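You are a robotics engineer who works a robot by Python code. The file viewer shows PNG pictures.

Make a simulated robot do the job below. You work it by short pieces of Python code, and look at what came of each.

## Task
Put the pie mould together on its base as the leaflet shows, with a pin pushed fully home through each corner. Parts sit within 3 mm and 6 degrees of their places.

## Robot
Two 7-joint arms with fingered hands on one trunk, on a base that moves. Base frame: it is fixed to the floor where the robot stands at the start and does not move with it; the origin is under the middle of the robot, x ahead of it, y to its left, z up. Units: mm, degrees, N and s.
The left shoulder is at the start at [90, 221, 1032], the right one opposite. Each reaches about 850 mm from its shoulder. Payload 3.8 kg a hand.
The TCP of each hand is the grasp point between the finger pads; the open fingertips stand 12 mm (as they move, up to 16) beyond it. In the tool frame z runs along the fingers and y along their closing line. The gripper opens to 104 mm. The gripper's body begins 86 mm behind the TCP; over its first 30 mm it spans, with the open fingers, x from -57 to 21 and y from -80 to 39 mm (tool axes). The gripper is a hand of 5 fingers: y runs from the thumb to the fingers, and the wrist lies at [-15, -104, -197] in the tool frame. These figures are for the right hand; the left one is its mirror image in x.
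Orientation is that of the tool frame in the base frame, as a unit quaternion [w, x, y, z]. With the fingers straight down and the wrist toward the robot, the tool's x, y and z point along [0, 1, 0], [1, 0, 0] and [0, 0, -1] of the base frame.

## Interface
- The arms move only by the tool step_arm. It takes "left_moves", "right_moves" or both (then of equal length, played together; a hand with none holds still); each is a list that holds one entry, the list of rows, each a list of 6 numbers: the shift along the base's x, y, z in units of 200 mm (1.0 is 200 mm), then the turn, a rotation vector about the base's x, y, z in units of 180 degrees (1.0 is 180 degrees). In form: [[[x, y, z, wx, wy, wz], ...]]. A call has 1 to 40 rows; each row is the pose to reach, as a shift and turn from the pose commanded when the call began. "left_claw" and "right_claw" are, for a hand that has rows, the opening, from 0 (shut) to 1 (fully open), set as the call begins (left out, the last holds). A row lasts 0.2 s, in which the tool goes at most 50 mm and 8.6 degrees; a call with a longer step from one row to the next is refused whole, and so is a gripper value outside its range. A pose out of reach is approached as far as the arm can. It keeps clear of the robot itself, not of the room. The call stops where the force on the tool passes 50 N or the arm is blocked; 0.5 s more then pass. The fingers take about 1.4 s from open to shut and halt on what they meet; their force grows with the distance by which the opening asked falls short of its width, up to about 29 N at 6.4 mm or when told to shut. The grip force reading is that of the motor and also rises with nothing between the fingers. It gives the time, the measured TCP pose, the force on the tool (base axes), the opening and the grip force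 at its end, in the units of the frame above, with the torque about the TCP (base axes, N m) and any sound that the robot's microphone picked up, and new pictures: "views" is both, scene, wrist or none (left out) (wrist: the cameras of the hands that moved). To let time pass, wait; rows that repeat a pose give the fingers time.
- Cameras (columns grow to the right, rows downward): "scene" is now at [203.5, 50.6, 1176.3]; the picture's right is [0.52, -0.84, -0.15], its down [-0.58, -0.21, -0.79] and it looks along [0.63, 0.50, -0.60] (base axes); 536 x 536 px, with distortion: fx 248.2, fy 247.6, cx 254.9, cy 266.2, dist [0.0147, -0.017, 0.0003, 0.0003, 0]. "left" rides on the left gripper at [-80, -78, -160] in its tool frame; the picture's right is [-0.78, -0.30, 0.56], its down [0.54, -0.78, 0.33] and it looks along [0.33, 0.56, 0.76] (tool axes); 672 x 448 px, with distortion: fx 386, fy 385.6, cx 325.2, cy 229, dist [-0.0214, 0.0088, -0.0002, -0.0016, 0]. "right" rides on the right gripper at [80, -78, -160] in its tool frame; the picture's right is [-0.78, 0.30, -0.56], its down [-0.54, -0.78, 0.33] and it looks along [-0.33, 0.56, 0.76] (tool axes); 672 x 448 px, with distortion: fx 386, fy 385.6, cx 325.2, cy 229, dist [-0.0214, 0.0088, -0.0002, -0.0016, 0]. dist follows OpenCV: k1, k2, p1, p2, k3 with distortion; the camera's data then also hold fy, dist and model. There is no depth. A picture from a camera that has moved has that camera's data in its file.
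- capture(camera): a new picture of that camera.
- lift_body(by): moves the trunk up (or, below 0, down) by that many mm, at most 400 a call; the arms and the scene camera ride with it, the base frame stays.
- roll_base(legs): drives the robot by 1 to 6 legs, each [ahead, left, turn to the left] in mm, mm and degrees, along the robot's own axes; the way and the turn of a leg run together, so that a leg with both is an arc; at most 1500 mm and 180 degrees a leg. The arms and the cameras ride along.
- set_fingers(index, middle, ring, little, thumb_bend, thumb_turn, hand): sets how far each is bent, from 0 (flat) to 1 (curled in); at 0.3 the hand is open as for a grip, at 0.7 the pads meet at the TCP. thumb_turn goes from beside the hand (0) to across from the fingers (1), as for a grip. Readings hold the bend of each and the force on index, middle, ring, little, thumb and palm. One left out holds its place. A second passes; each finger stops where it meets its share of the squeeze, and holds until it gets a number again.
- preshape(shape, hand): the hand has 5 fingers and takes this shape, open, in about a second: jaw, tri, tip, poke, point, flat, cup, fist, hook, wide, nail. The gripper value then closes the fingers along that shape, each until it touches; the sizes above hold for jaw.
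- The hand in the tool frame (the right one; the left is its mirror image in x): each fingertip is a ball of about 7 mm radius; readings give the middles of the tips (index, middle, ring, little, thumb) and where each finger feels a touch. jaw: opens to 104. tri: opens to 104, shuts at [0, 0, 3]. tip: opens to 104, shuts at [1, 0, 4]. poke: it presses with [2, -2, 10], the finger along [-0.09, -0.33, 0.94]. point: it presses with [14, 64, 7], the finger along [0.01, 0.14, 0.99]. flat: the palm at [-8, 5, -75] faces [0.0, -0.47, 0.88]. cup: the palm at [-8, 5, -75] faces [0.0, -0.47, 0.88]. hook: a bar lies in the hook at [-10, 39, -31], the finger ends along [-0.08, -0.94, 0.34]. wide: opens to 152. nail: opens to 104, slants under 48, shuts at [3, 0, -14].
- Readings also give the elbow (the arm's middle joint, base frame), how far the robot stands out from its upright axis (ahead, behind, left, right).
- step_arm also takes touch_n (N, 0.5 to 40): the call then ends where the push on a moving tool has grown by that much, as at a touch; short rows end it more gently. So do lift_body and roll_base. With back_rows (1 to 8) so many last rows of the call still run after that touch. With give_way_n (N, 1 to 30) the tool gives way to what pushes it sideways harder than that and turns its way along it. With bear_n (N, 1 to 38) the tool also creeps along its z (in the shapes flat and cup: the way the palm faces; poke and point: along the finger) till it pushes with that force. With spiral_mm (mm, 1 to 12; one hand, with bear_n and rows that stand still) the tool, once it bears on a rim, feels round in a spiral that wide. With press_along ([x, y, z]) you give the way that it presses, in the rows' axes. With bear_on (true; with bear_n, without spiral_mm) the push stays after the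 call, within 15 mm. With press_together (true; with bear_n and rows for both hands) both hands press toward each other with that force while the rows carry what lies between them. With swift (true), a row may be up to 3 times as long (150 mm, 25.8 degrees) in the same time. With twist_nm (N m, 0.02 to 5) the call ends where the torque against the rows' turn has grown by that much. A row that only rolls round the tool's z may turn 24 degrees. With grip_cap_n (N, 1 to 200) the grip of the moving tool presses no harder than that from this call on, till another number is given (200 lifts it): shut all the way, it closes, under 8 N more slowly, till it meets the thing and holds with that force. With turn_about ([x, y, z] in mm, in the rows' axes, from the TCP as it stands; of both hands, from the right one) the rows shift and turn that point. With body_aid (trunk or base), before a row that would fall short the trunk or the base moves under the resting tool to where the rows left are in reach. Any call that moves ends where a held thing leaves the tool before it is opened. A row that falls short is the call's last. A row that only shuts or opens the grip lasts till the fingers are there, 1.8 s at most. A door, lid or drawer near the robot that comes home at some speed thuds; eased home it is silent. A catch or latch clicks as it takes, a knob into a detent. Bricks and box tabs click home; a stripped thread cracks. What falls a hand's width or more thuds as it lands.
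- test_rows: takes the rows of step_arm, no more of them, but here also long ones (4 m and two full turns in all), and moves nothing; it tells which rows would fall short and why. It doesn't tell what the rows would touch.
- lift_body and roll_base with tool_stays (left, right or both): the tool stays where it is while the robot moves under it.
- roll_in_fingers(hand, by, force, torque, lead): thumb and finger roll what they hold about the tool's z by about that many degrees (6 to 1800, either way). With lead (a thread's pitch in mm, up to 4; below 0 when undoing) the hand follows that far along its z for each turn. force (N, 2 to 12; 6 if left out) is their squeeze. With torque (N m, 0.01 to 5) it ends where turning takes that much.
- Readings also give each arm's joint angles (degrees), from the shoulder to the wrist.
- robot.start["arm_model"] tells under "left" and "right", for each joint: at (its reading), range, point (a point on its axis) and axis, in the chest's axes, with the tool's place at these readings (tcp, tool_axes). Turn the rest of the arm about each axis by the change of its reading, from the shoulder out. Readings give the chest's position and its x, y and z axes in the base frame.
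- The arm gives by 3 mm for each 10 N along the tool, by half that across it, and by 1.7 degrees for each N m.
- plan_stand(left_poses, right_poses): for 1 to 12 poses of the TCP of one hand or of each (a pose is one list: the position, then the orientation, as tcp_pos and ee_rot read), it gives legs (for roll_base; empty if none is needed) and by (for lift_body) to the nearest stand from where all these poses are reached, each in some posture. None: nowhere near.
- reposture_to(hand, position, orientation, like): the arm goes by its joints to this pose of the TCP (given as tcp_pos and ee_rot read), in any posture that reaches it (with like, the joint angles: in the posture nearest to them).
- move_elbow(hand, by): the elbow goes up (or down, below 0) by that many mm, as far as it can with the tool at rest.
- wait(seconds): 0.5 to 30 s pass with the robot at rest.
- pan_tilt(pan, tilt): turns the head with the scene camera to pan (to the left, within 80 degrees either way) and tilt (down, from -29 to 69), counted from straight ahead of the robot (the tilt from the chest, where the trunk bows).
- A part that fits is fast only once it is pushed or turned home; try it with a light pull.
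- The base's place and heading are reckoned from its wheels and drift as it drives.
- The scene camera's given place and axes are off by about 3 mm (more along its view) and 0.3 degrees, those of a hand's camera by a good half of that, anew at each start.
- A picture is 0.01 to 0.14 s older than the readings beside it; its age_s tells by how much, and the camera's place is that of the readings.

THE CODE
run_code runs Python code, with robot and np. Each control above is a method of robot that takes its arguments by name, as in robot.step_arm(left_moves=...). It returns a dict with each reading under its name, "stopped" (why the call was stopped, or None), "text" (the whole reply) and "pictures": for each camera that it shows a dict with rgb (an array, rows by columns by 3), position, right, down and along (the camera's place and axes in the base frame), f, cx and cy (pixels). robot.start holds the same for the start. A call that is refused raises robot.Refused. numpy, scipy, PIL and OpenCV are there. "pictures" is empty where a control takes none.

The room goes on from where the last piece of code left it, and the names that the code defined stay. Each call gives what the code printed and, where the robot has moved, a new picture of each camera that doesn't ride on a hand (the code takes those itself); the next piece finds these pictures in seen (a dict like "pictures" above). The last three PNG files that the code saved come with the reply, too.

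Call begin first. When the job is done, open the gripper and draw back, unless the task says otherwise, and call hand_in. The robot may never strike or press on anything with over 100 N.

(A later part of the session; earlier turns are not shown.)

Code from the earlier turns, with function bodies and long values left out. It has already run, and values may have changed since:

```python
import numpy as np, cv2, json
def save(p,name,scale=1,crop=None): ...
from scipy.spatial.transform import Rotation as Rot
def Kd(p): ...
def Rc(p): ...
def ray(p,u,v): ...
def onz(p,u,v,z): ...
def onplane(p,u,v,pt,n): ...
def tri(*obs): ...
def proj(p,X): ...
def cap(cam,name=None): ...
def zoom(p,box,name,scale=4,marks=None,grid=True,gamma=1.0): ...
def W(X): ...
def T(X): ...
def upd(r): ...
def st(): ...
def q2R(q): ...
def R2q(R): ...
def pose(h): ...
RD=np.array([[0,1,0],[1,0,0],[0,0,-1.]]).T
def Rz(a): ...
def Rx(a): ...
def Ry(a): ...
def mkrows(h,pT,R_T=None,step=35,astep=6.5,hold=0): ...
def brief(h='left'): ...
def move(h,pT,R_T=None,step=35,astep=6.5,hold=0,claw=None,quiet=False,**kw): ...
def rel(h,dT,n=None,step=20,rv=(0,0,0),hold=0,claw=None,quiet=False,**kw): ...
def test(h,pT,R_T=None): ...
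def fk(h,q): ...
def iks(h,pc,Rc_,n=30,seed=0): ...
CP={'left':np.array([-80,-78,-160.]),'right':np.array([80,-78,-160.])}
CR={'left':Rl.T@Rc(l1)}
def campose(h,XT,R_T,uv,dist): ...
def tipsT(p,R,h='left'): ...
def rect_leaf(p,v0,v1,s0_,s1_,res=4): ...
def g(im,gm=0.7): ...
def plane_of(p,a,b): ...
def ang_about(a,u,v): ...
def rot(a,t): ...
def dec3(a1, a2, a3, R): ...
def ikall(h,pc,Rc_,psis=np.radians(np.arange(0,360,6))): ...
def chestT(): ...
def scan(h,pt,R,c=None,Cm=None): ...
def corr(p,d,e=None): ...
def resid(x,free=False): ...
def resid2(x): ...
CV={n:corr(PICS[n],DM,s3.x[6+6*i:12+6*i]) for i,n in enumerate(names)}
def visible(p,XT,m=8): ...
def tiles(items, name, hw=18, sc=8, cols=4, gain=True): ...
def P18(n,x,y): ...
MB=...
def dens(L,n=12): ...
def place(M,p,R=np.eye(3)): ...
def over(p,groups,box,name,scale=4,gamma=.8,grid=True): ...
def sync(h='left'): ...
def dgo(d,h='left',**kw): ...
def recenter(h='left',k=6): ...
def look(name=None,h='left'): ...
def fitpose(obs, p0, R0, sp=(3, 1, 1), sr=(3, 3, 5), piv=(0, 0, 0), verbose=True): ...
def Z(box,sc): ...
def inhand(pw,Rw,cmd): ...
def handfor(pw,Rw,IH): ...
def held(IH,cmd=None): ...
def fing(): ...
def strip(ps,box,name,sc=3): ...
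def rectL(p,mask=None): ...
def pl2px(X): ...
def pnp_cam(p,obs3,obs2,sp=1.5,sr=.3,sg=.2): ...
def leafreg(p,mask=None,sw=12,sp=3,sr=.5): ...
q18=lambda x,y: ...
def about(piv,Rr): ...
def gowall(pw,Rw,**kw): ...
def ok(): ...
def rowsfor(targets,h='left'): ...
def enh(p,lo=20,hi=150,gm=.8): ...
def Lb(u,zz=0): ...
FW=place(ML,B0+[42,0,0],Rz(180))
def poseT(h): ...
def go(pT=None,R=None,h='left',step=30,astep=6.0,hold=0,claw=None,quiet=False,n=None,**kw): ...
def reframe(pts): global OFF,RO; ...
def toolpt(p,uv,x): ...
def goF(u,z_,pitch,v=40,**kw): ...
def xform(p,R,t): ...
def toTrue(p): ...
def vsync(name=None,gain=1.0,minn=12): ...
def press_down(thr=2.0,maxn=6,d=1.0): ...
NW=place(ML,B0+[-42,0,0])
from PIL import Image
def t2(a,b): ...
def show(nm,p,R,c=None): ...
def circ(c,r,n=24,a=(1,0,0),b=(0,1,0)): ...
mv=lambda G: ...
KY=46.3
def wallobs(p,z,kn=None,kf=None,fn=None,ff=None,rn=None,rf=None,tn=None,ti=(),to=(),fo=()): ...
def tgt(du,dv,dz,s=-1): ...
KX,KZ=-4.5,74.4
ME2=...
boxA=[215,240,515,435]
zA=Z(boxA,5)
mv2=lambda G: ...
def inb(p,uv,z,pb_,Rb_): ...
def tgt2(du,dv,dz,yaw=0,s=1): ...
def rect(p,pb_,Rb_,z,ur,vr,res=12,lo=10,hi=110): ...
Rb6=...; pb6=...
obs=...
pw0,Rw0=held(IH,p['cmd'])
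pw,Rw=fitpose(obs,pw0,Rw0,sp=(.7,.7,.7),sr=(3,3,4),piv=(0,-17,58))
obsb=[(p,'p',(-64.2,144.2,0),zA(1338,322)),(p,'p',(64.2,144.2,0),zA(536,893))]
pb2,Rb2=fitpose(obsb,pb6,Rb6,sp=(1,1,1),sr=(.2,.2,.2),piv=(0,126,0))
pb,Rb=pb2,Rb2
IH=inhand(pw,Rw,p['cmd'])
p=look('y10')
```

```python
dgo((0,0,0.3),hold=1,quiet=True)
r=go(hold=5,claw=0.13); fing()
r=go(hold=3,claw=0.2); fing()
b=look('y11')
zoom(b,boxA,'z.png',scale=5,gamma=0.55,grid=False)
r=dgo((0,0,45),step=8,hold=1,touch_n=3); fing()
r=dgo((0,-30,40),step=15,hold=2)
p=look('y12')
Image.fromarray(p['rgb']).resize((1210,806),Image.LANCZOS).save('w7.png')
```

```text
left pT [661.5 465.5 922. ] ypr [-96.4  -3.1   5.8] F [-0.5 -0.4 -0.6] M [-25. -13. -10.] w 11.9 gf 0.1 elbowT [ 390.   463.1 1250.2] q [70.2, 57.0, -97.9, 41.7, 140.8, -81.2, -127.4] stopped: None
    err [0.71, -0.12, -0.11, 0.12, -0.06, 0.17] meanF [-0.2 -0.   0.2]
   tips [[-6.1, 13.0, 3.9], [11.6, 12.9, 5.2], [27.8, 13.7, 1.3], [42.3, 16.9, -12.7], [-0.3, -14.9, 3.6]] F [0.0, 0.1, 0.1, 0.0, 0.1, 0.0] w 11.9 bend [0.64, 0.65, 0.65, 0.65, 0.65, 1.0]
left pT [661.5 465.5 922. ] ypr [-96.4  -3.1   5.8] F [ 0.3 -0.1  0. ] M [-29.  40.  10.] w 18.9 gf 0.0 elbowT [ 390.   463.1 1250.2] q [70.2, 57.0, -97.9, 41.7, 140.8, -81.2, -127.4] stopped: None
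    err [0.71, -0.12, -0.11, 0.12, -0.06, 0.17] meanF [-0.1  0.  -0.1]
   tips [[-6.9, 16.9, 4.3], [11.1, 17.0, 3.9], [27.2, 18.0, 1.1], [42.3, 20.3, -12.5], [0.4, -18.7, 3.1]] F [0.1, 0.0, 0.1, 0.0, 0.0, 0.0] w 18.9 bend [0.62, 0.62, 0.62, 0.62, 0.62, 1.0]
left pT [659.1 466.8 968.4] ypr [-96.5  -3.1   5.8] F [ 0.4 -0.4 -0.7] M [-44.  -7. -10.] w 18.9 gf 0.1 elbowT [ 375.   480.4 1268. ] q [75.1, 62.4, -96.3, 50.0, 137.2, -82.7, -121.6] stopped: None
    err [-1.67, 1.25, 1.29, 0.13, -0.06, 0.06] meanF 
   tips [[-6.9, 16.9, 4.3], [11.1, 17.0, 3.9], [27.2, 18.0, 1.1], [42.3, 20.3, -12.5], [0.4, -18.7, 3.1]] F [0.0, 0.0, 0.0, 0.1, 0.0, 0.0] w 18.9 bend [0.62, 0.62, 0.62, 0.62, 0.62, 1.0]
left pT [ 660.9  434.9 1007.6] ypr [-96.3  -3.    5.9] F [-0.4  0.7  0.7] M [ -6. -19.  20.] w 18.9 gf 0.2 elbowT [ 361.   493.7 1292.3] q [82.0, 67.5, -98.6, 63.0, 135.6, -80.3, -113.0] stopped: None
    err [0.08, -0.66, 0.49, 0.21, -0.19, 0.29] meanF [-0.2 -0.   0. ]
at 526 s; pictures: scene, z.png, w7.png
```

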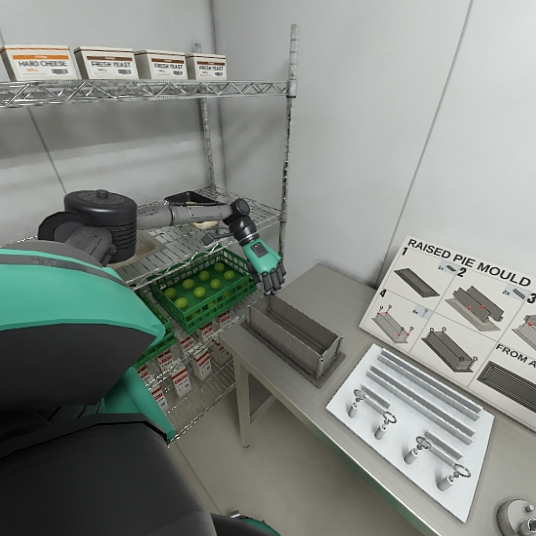

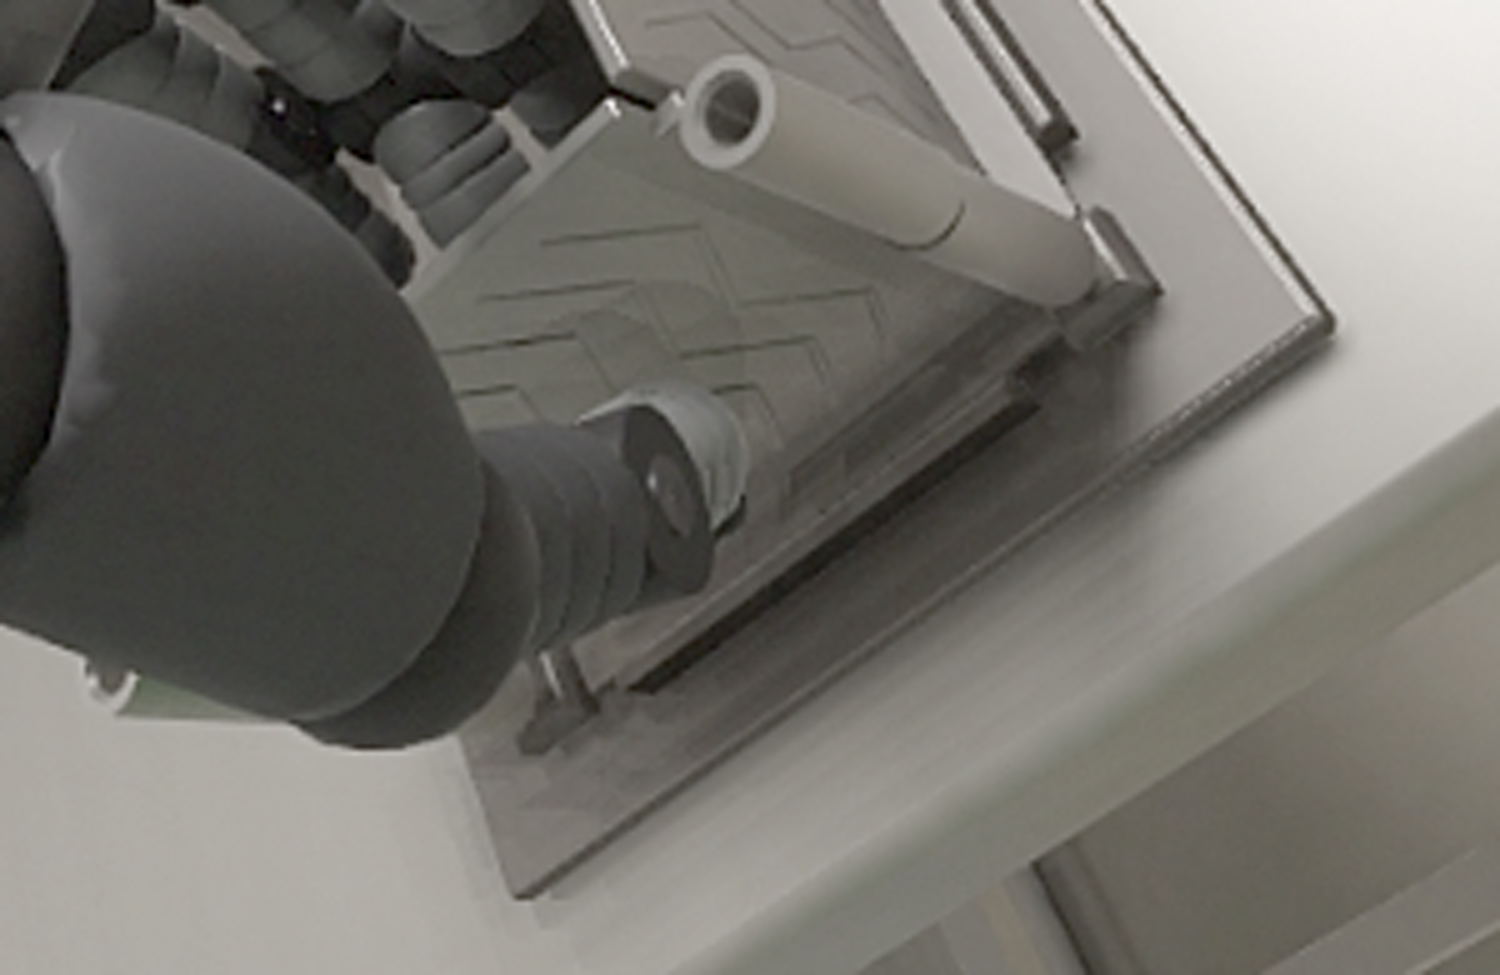

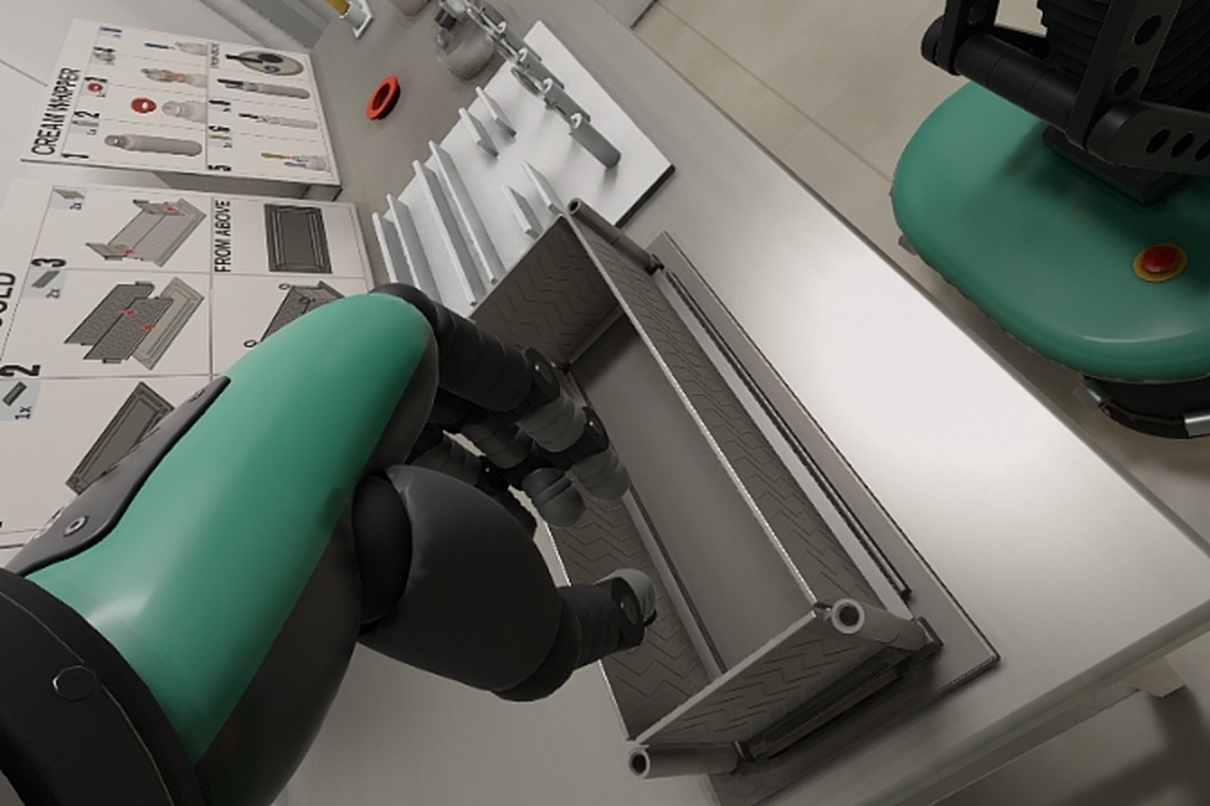

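```python
go((690,390,1060),None,step=20,quiet=True)
go((730,340,1060),RD,step=20,astep=6)
upd(robot.pan_tilt(pan=22,tilt=45))
print(CP['left'],CR['left'])
CORN={'NL':(633.7,470.8),'FL':(726.3,470.8),'NR':(633.7,218.8),'FR':(726.3,218.8)}
RV=Rz(-35)@RD
def abovepose(uv,R,zc=1135): return np.array([uv[0],uv[1],zc])-R@CP['left']
for k,uv in CORN.items():
    t=abovepose(uv,RV); o=scan('left',t,RV); print(k,t,len(o),o[0] if o else None,'wrist',t+RV@[15,-104,-197])
```

```text
left pT [ 729.6  340.2 1060.9] ypr [ 0.4  0.1 -0.2] F [-0.5 -0.2 -0.1] M [ 21.  35. -10.] w 18.9 gf 0.1 elbowT [ 340.1  505.6 1322.8] q [95.6, 71.8, -105.7, 104.7, 63.3, -49.6, 44.4] stopped: None
    err [-0.43, 0.22, 0.93, -0.16, 0.06, 0.36] meanF 
[ -80.  -78. -160.] [[-0.8  0.5  0.3]
 [-0.3 -0.8  0.6]
 [ 0.6  0.3  0.8]]
NL [743.5 491.6 975. ] 89 (np.float64(54.71408288084518), array([ 45.4,  59.3, -42. ,  56.7,  98.4, -60.1, -55.6]), array([ 352.6,  475. , 1216.9])) wrist [ 666.9  563.5 1172. ]
FL [836.1 491.6 975. ] 0 None wrist [ 759.5  563.5 1172. ]
NR [743.5 239.6 975. ] 48 (np.float64(52.57471495609457), array([ 33.3,  44.5, -34. ,  91.4,  60. , -61.1, -11.7]), array([ 359.1,  427.1, 1147.4])) wrist [ 666.9  311.5 1172. ]
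FR [836.1 239.6 975. ] 75 (np.float64(59.384231216666734), array([ 59.4,  36.9, -59.4,  61.4,  76.3, -51.8, -21.4]), array([ 440.5,  389.3, 1202.9])) wrist [ 759.5  311.5 1172. ]
at 532 s; pictures: scene
```

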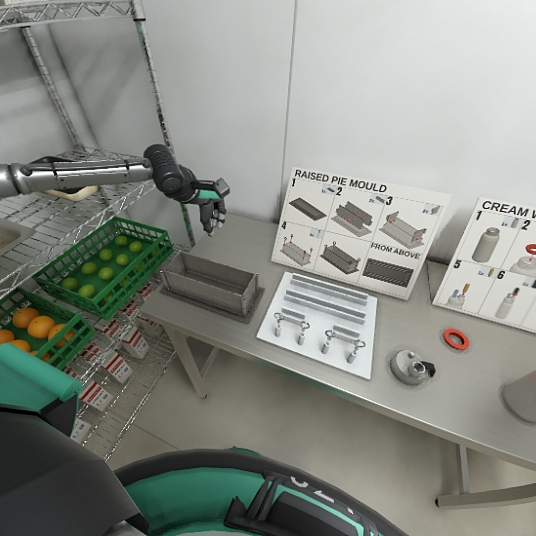

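```python
RV=Rz(-15)@RD
for k,uv in CORN.items():
    t=abovepose(uv,RV,1140); o=scan('left',t,RV); print(k,t,len(o),'wrist',t+RV@[15,-104,-197])
tiles=[]
for k in ['FL','NL','NR','FR']:
    t=abovepose(CORN[k],RV,1140)
    go(t,RV,step=30,hold=2,touch_n=None) if False else go(t,RV,step=30,hold=2)
    p=look('bore'+k)
    c=proj(p,W([*CORN[k],937.6])); b=[int(c[0]-30),int(c[1]-30),int(c[0]+30),int(c[1]+30)]
    zoom(p,b,'t.png',scale=10,gamma=.6,grid=False,marks=c); tiles.append(np.array(Image.open('t.png'))[:600,:600]); print(k,b)
Image.fromarray(np.vstack([np.hstack(tiles[:2]),np.hstack(tiles[2:])])).save('bores.png')
```

```text
NL [729.7 527.9 980. ] 104 wrist [ 633.2  569.3 1177. ]
FL [822.3 527.9 980. ] 87 wrist [ 725.8  569.3 1177. ]
NR [729.7 275.9 980. ] 55 wrist [ 633.2  317.3 1177. ]
FR [822.3 275.9 980. ] 56 wrist [ 725.8  317.3 1177. ]
left pT [823.2 527.6 980.6] ypr [-15.1   0.1   0.1] F [0.6 0.8 0.5] M [ 16. -15.   0.] w 18.9 gf 0.1 elbowT [ 450.1  408.1 1253.9] q [75.0, 41.0, -87.5, 16.2, 124.7, -51.0, -55.0] stopped: None
    err [0.81, -0.28, 0.59, 0.1, 0.09, -0.1] meanF [-0.2  0.5  0. ]
FL [565, 360, 625, 420]
left pT [730.  528.1 980.9] ypr [-15.1   0.2  -0. ] F [ 0.1 -0.3  0.2] M [ 16. -15. -30.] w 18.9 gf 0.0 elbowT [ 331.9  503.5 1289.4] q [78.7, 73.5, -98.2, 67.9, 115.5, -37.3, -34.5] stopped: None
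    err [0.27, 0.25, 0.95, 0.05, 0.19, -0.1] meanF [-0.4 -0.2 -0.1]
NL [565, 360, 625, 420]
left pT [729.5 275.5 980.5] ypr [-14.9   0.3   0.1] F [0.3 0.1 0.4] M [-4. 22. 40.] w 18.9 gf 0.0 elbowT [ 374.9  486.1 1290.4] q [85.1, 64.1, -105.4, 101.0, 60.8, -38.0, 36.9] stopped: None
    err [-0.21, -0.41, 0.53, 0.15, 0.25, 0.06] meanF [ 0.5 -0.7 -0.1]
NR [565, 359, 625, 419]
left pT [821.  275.8 981.8] ypr [-15.3   0.2  -0. ] F [-1.5 -0.2 -0.2] M [ 13. -25. -10.] w 18.9 gf 0.1 elbowT [ 434.9  433.2 1283.3] q [84.1, 48.1, -102.9, 75.1, 77.9, -35.9, 19.8] stopped: None
    err [-1.3, -0.12, 1.77, 0.05, 0.19, -0.26] meanF [ 0.6  0.  -0.1]
FR [565, 360, 625, 420]
at 540 s; pictures: scene, t.png, bores.png
```

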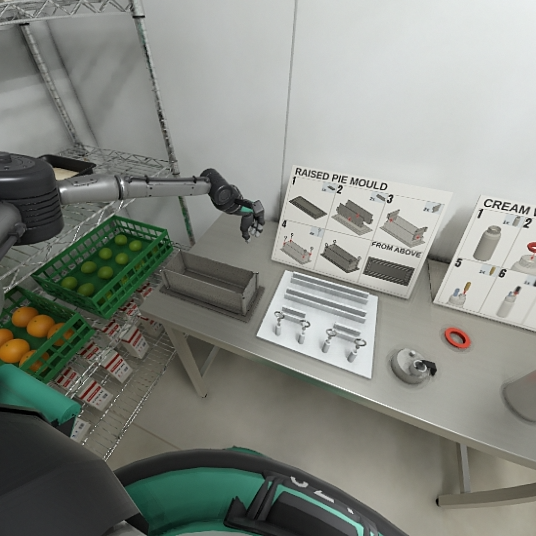

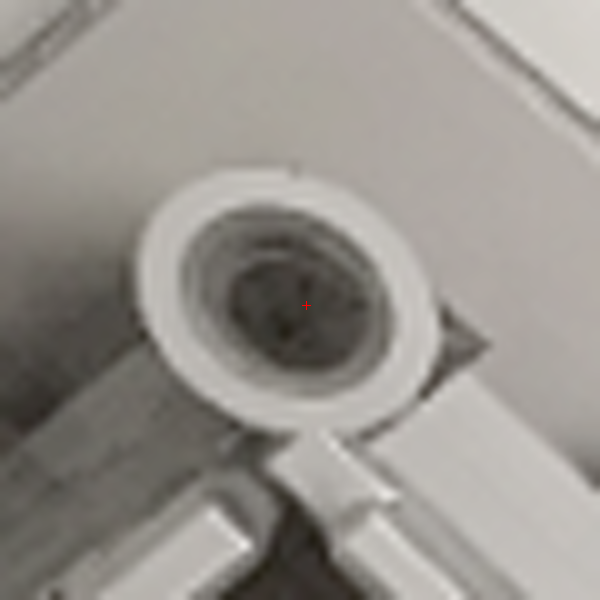

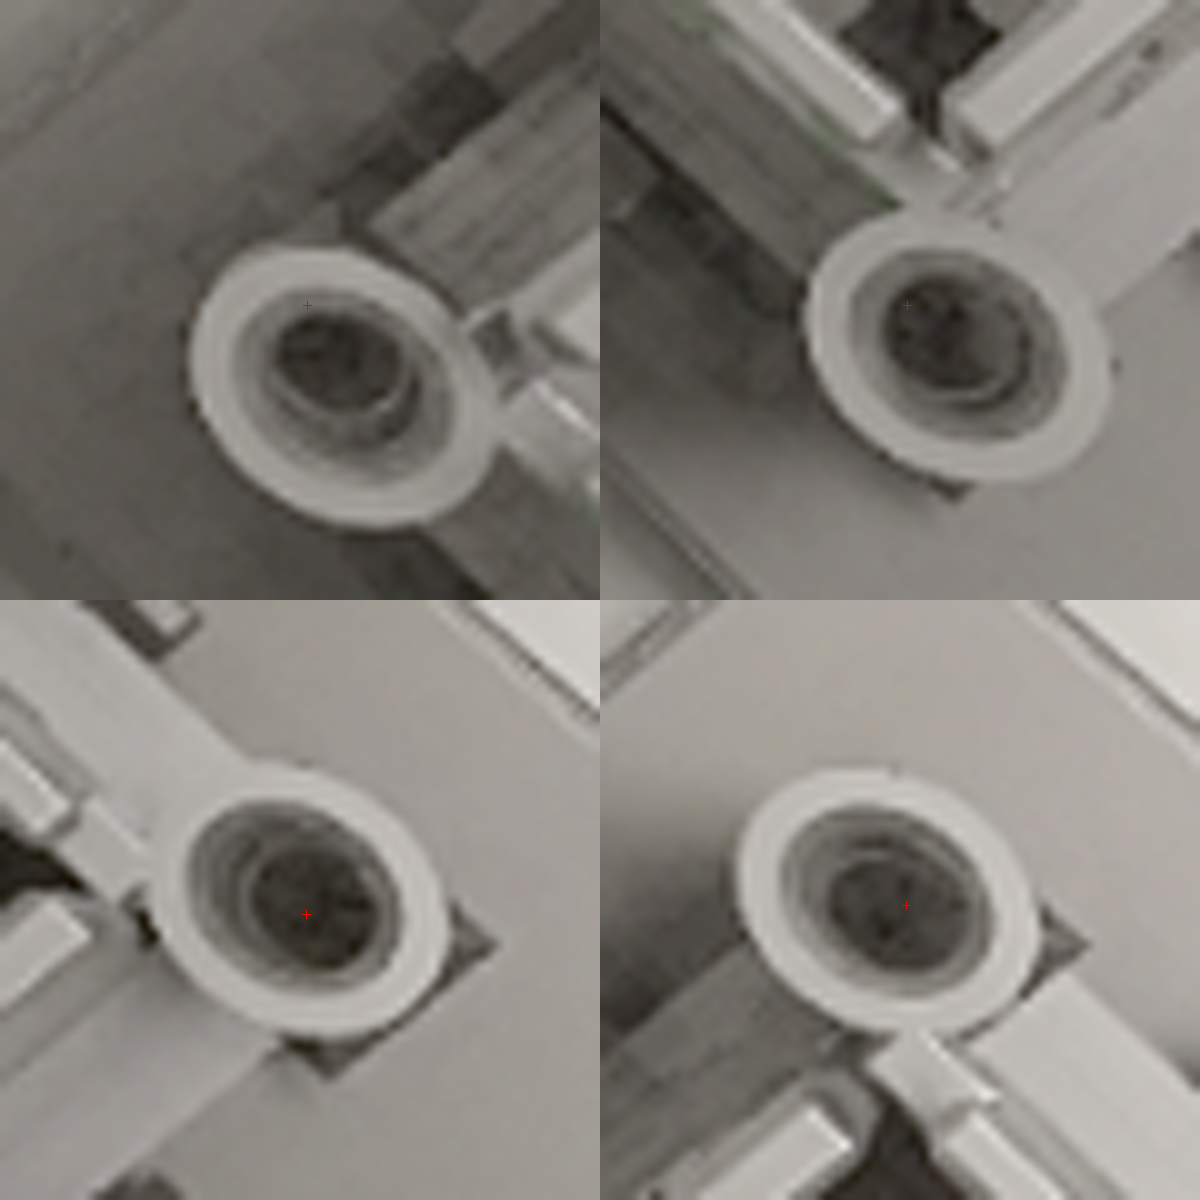

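```python
go((760,240,1050),None,step=30,quiet=True)
RP=Ry(-25)@Rz(-25)@RD
print(RP@CR['left'][:,2])
for nm,v in [('pa',100),('pb',-30)]:
    t=campose('left',(613,v,925),RP,(450,230),215)
    print(t,'cam',t+RP@CP['left'],'wrist',t+RP@[15,-104,-197],len(scan('left',t,RP)))
```

```text
[ 0.9  0.1 -0.4]
[610.5 163.5 960.1] cam [ 448.2  124.  1060.9] wrist [ 447.6  221.1 1101.5] 34
[610.5  33.5 960.1] cam [ 448.2   -6.  1060.9] wrist [ 447.6   91.1 1101.5] 37
at 541 s; pictures: scene
```

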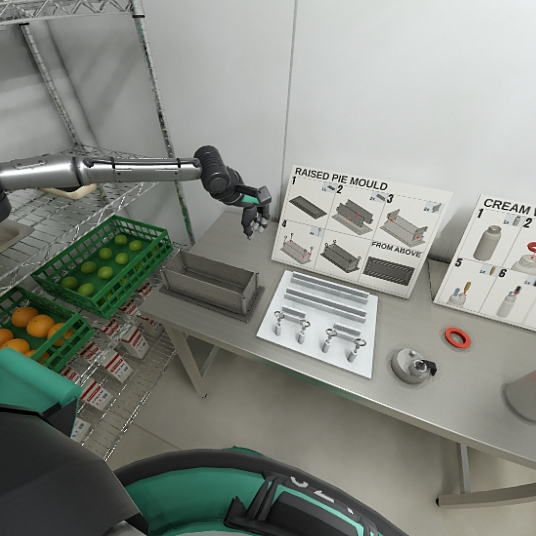

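```python
go((620,170,1050),RP,step=30,astep=6)
go((590,150,992),RP,step=20,hold=2,touch_n=4)
p=vsync('pa')
go((590,20,992),RP,step=25,hold=2)
p=vsync('pb')
for n in ['pa','pb']:
    Image.fromarray(CV[n]['rgb']).resize((1210,806),Image.LANCZOS).save(n+'.png')
```

```text
left pT [ 620.   170.3 1051.1] ypr [-27.  -22.7  11. ] F [-0.3 -0.2 -0.4] M [  1. -32.  10.] w 18.9 gf 0.0 elbowT [ 316.6  511.8 1287.6] q [78.8, 75.9, -106.2, 140.9, 2.3, -49.5, 72.6] stopped: None
    err [0.03, 0.26, 1.09, -0.24, -0.09, 0.17] meanF 
left pT [588.7 151.  993.3] ypr [-27.  -22.6  10.9] F [ 1.5 -1.  -0.6] M [10. -3. 30.] w 18.9 gf 0.1 elbowT [ 331.2  497.  1258.3] q [67.9, 70.1, -109.1, 139.1, -14.2, -54.8, 81.5] stopped: None
    err [-1.33, 1.0, 1.31, -0.27, 0.03, 0.09] meanF [ 0.  -0.  -0.1]
leafreg n 47 rms 0.06 cam [-0.09, 0.17, 1.44, -0.07, 0.05, 0.1] tcp [-0.25, 0.34, 1.24, -0.07, 0.05, 0.1]
left pT [589.7  19.8 990.9] ypr [-27.1 -22.6  11. ] F [0.8 0.1 0.3] M [-19.   6.   0.] w 18.9 gf 0.1 elbowT [ 438.5  398.2 1204.8] q [65.8, 39.3, -105.6, 130.2, -7.5, -76.2, 81.9] stopped: None
    err [-0.33, -0.15, -1.1, -0.12, -0.03, 0.12] meanF [ 0.2 -0.2  0.1]
leafreg n 22 rms 0.06 cam [-0.0, -0.92, -0.74, -0.05, 0.05, 0.1] tcp [-0.16, -0.71, -0.9, -0.05, 0.05, 0.1]
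at 548 s; pictures: scene, pa.png, pb.png
```

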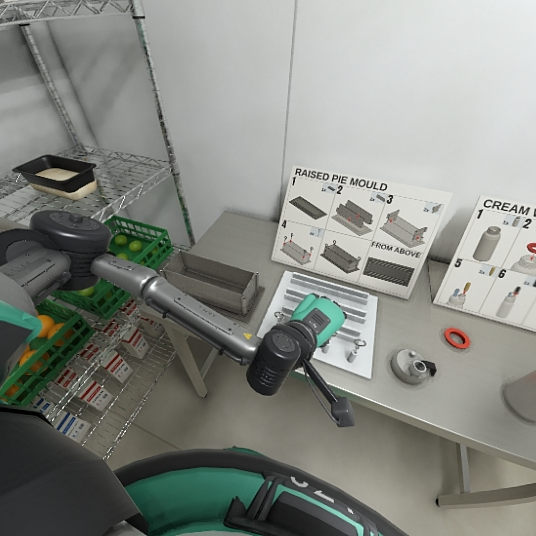

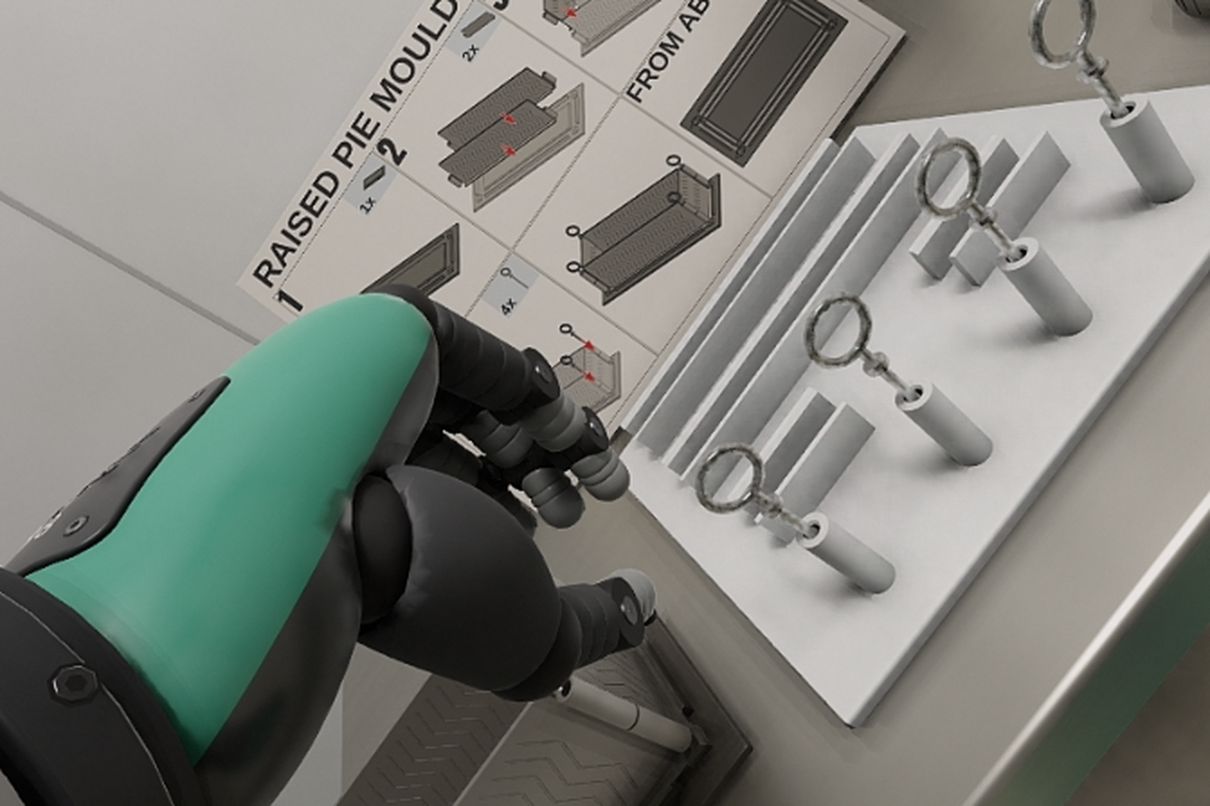

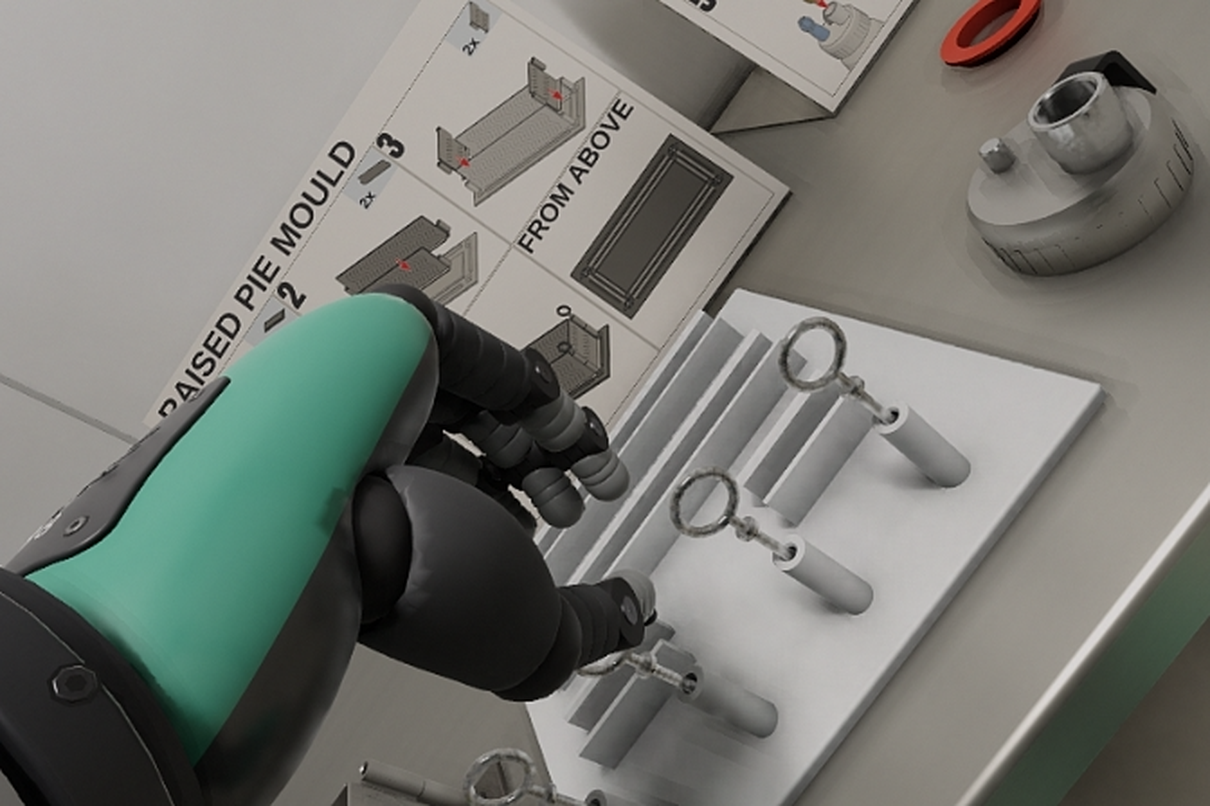

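```python
def Q(n,x,y): return (CV[n],(x+.5)/1.8-.5,(y+.5)/1.8-.5)
def t3(*o): X,r=tri(*o); return T(X),r
P={}
P['r1']=t3(Q('pa',729,479),Q('v0',763,788),Q('pb',500,778))
P['r2']=t3(Q('pa',838,330),Q('v0',901,705),Q('v1',837,702))
P['r3']=t3(Q('pa',948,178),Q('pb',704,502),Q('v0',1061,613),Q('v1',1049,575))
P['r4']=t3(Q('pa',1062,24),Q('pb',812,354))
P['c2']=t3(Q('pa',875,364),Q('pb',644,665))
P['c3']=t3(Q('pa',982,219),Q('pb',746,529))
P['c4']=t3(Q('pa',1093,69),Q('pb',851,387))
P['t1']=t3(Q('pa',812,529),Q('v1',716,794))
P['t2']=t3(Q('pa',914,395),Q('pb',689,683),Q('v1',880,703))
P['t3']=t3(Q('pa',1019,254),Q('pb',788,552),Q('v1',1063,600))
P['t4']=t3(Q('pa',1125,109),Q('pb',891,417))
for k,v in P.items(): print(k,v)
zoom(CV['pa'],[440,155,520,235],'z.png',scale=13,grid=False)
zoom(CV['pb'],[365,250,455,330],'z2.png',scale=13,grid=False)
```

```text
r1 (array([611.9, 115.7, 950.7]), array([1. , 1.1, 0.3]))
r2 (array([612.4,  56. , 950.7]), array([0.1, 0.3, 0.3]))
r3 (array([612. ,  -3.2, 951.5]), array([0.2, 0.1, 0.2, 0.4]))
r4 (array([612.7, -63.5, 950.9]), array([0.3, 0.3]))
c2 (array([611.7,  56.3, 930.5]), array([0.1, 0.1]))
c3 (array([612. ,  -3.5, 930.3]), array([0., 0.]))
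c4 (array([611.9, -63.6, 930.4]), array([0.2, 0.2]))
t1 (array([612.2, 115.4, 908.7]), array([1.2, 1.2]))
t2 (array([611.6,  55. , 908.4]), array([0.4, 0.4, 0.1]))
t3 (array([610.4,  -4.6, 909.6]), array([0.4, 0.6, 0.5]))
t4 (array([610.4, -64.6, 909.6]), array([0.1, 0.1]))
at 548 s; pictures: z.png, z2.png
```

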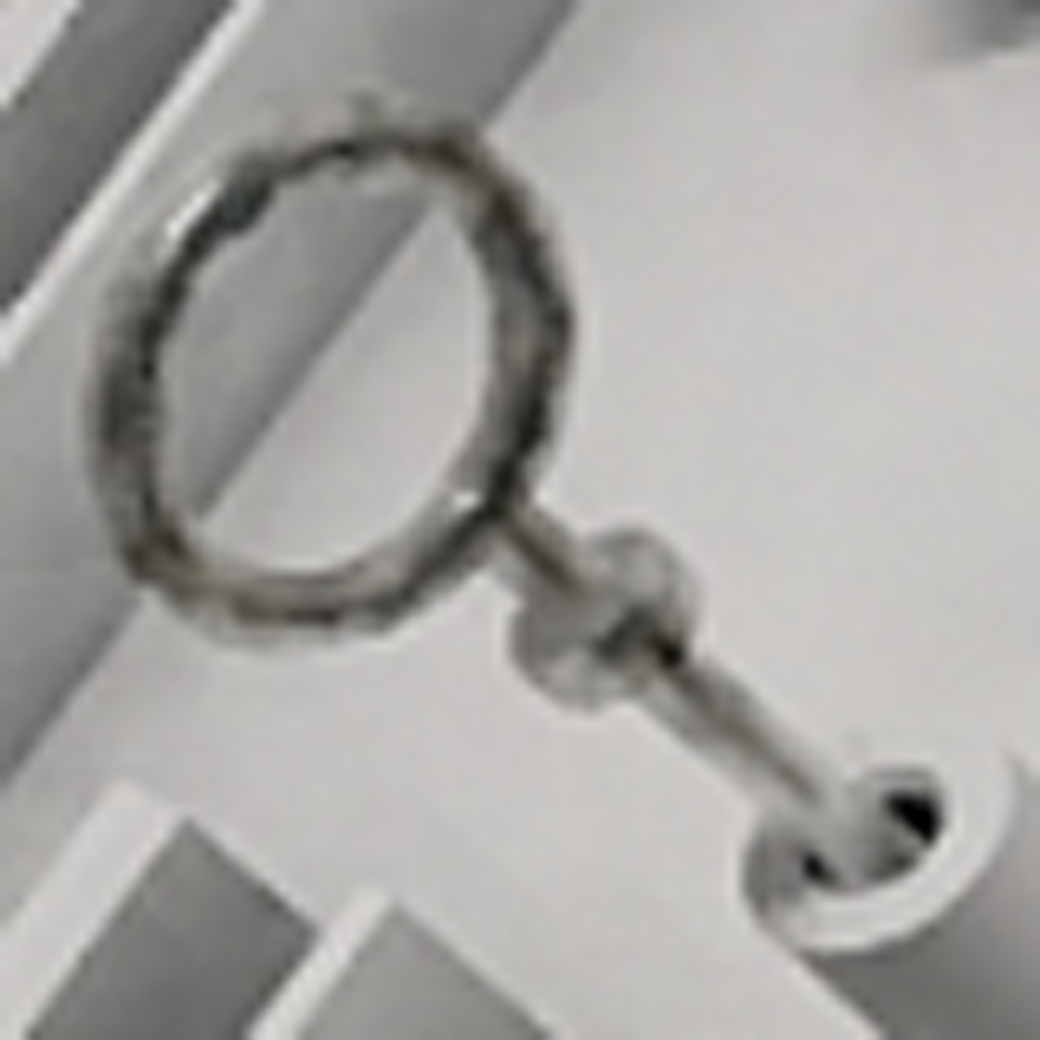

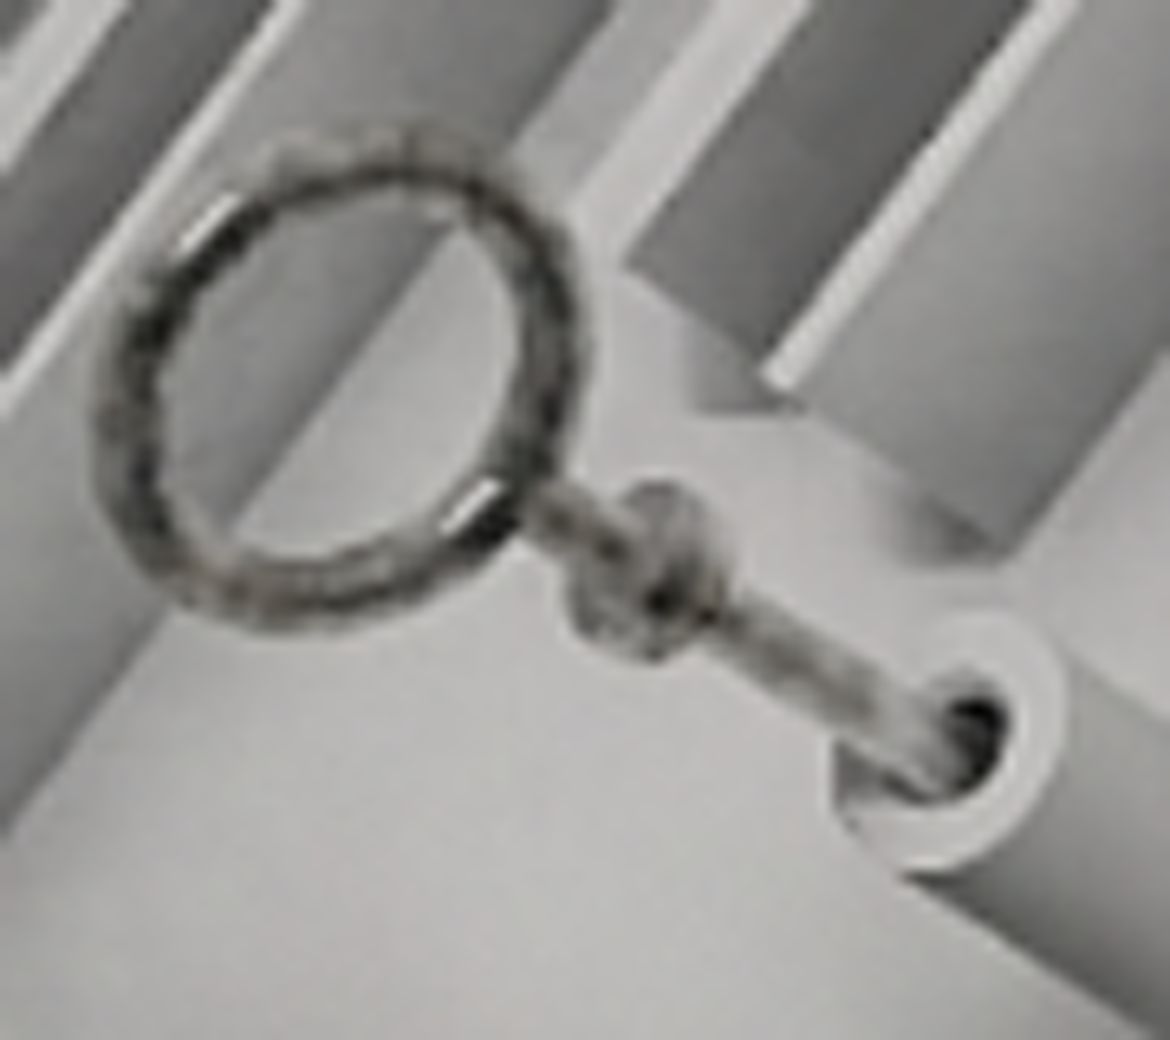

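```python
go((610,90,1060),RD,step=20,astep=6,quiet=True)
r=upd(robot.preshape(shape='tip',hand='left')); fing()
for c in (0.3,0.15,0.04):
    go(hold=4,claw=c,quiet=True,grip_cap_n=5); fing()
p=look('g0')
go(hold=4,claw=0.18,quiet=True); fing()
brief()
q=look('g1')
strip([p,q],[200,150,480,420],'s.png',sc=2.6)
s=cap('scene','sg');zoom(s,[200,150,400,350],'z.png',scale=5,grid=False)
```

```text
tips [[0.2, 54.8, 2.6], [8.7, -4.8, -43.7], [24.7, -7.4, -51.4], [35.9, -8.9, -57.3], [0.1, -58.0, 1.4]] F [0.0, 0.0, 0.0, 0.1, 0.0, 0.1] w 95.0 bend [0.32, 0.91, 0.93, 0.93, 0.34, 0.99]
   tips [[-1.0, 22.7, 4.4], [8.9, -3.6, -47.3], [24.2, -7.3, -56.3], [35.7, -8.5, -61.3], [-0.8, -22.8, 2.8]] F [0.0, 0.0, 0.0, 0.1, 0.0, 0.0] w 32.7 bend [0.57, 0.93, 0.95, 0.96, 0.58, 1.0]
   tips [[-0.6, 13.8, 4.9], [8.9, -3.6, -47.3], [25.5, -6.7, -55.0], [37.1, -8.3, -61.9], [-0.7, -15.3, 3.5]] F [0.1, 0.0, 0.0, 0.1, 0.0, 0.1] w 15.7 bend [0.63, 0.93, 0.95, 0.96, 0.64, 1.0]
   tips [[-0.8, 8.3, 4.0], [8.9, -3.6, -47.3], [25.5, -6.7, -55.0], [37.9, -8.3, -62.3], [-0.1, -9.4, 3.3]] F [0.0, 0.1, 0.0, 0.0, 0.0, 0.0] w 4.8 bend [0.67, 0.93, 0.95, 0.96, 0.68, 1.0]
   tips [[-0.5, 15.6, 3.7], [8.9, -3.6, -47.3], [25.5, -6.7, -55.0], [37.9, -8.3, -62.3], [0.9, -16.6, 2.7]] F [0.0, 0.0, 0.0, 0.1, 0.1, 0.0] w 18.1 bend [0.63, 0.93, 0.95, 0.96, 0.63, 1.0]
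left pT [ 610.1   90.2 1059.9] ypr [-0.4 -0.1  0.1] F [0.3 0.  0.6] M [  6.  19. -10.] w 18.1 gf 0.2 elbowT [ 433.3  427.6 1251.8] q [72.8, 46.9, -84.3, 130.2, 39.0, -86.8, 82.1] stopped: None
at 558 s; pictures: scene, s.png, z.png
```

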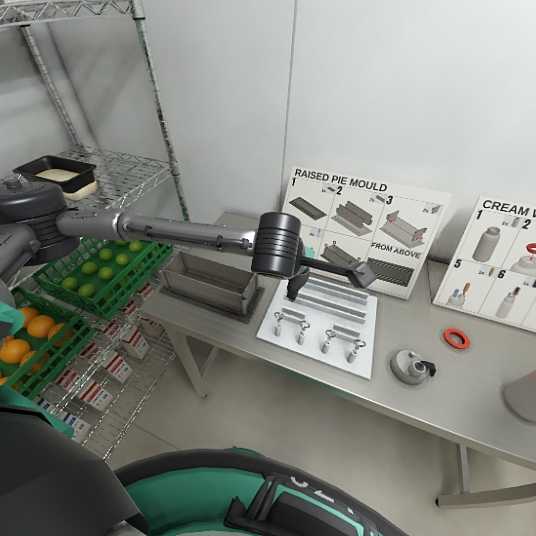

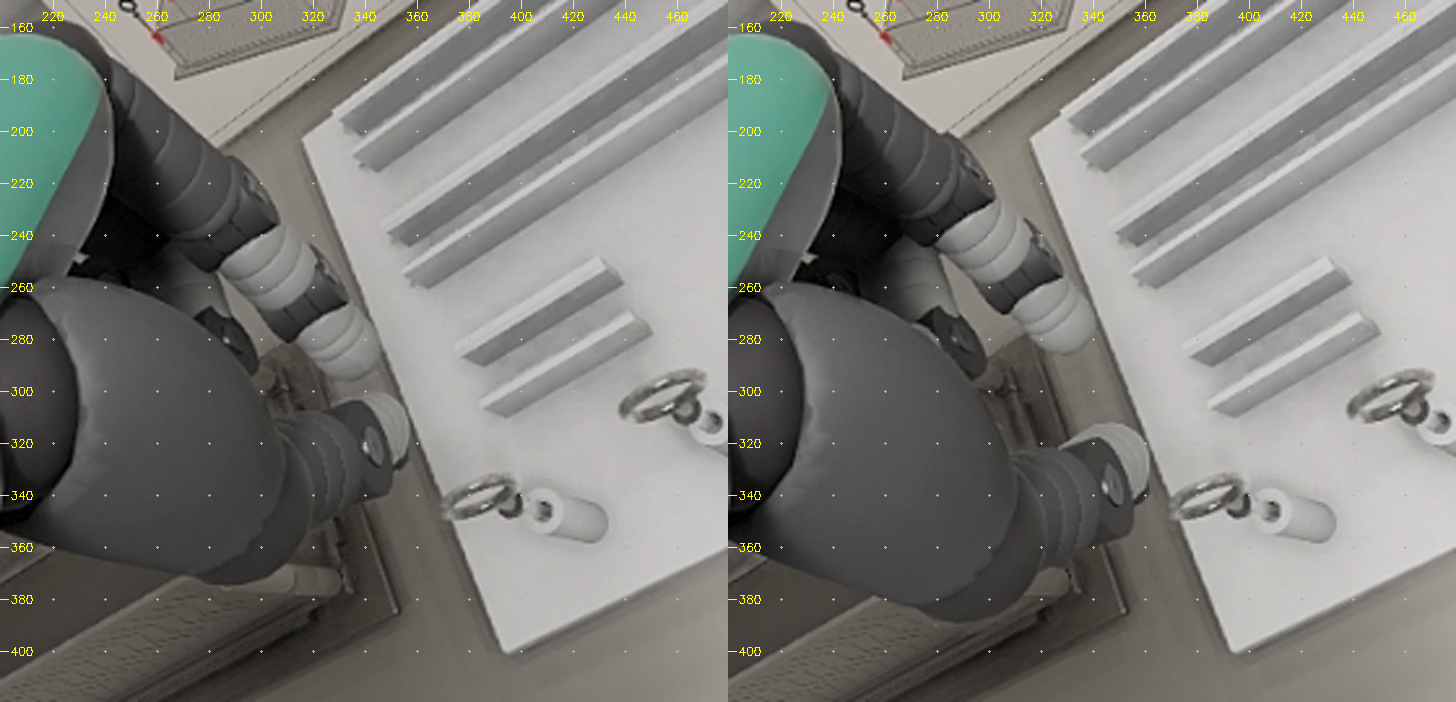

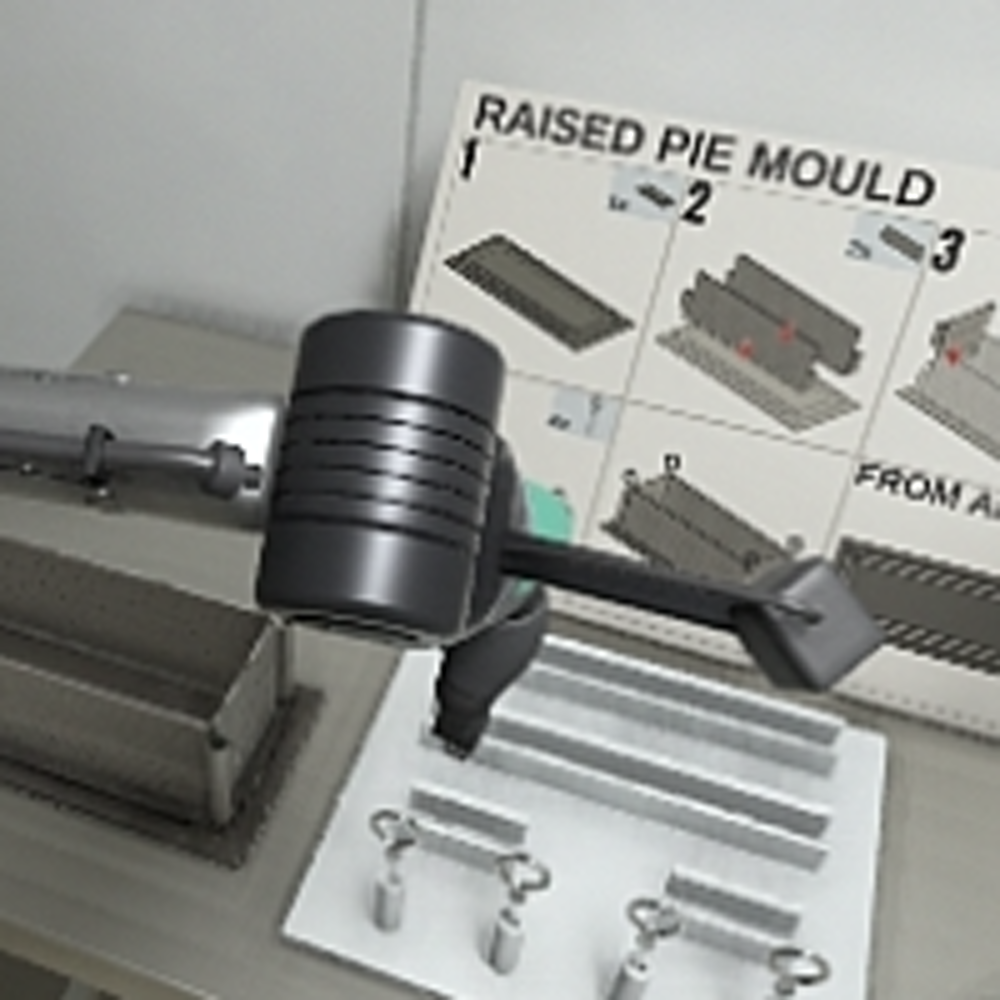

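```python
RR,RW=11.8,1.9
def pinmodel(L=85.4):
    # origin: ring centre; axis -z; ring plane y-z
    return [circ((0,0,0),RR,32,(0,1,0),(0,0,1)),circ((0,0,-19),4.7),circ((0,0,-22.2),4.7),np.array([[0,0,-RR],[0,0,-L]]),circ((0,0,-L),2)]
MP=pinmodel()
go((612,115.7,1010),RD,step=20,hold=2)
p=vsync('g2')
def tile(p,X,groups,half=32,sc=7,gamma=.75):
    c=proj(p,W(X)); b=[int(c[0]-half),int(c[1]-half),int(c[0]+half),int(c[1]+half)]
    b=[max(b[0],0),max(b[1],0),min(b[2],p['rgb'].shape[1]),min(b[3],p['rgb'].shape[0])]
    over(p,groups,b,'/tmp/t.png',scale=sc,gamma=gamma,grid=False); im=np.array(Image.open('/tmp/t.png')); o=np.zeros((2*half*sc,2*half*sc,3),np.uint8); o[:im.shape[0],:im.shape[1]]=im[:2*half*sc,:2*half*sc]; return o,b
PIN={1:np.array([612.0,115.7,950.8]),2:np.array([612.4,56,950.8]),3:np.array([612.,-3.2,951.0]),4:np.array([612.7,-63.5,950.9])}
rows=[]
for k in (1,2):
    ts=[tile(CV[n],PIN[k]-[0,0,8],[place(MP[:4],PIN[k])]) for n in ['g2','g1','pa']]; print([t[1] for t in ts]); rows.append(np.hstack([t[0] for t in ts]))
Image.fromarray(np.vstack(rows)).save('o.png')
```

```text
left pT [ 612.4  115.8 1011.6] ypr [-0.4 -0.2  0. ] F [-0.4  0.2 -0.1] M [ -6. -19. -10.] w 18.1 gf 0.0 elbowT [ 409.3  445.2 1236.5] q [67.4, 51.4, -87.7, 128.9, 31.8, -79.7, 81.6] stopped: None
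    err [0.4, 0.1, 1.59, 0.05, -0.22, -0.37] meanF [-0.4  0.  -0.2]
leafreg n 16 rms 0.09 cam [-0.71, -0.27, 0.72, 0.19, -0.07, -0.46] tcp [0.15, -0.38, 1.1, 0.19, -0.07, -0.46]
[[356, 286, 420, 350], [355, 308, 419, 372], [382, 238, 446, 302]]
[[439, 239, 503, 303], [424, 271, 488, 335], [441, 158, 505, 222]]
at 559 s; pictures: scene, t.png, o.png
```

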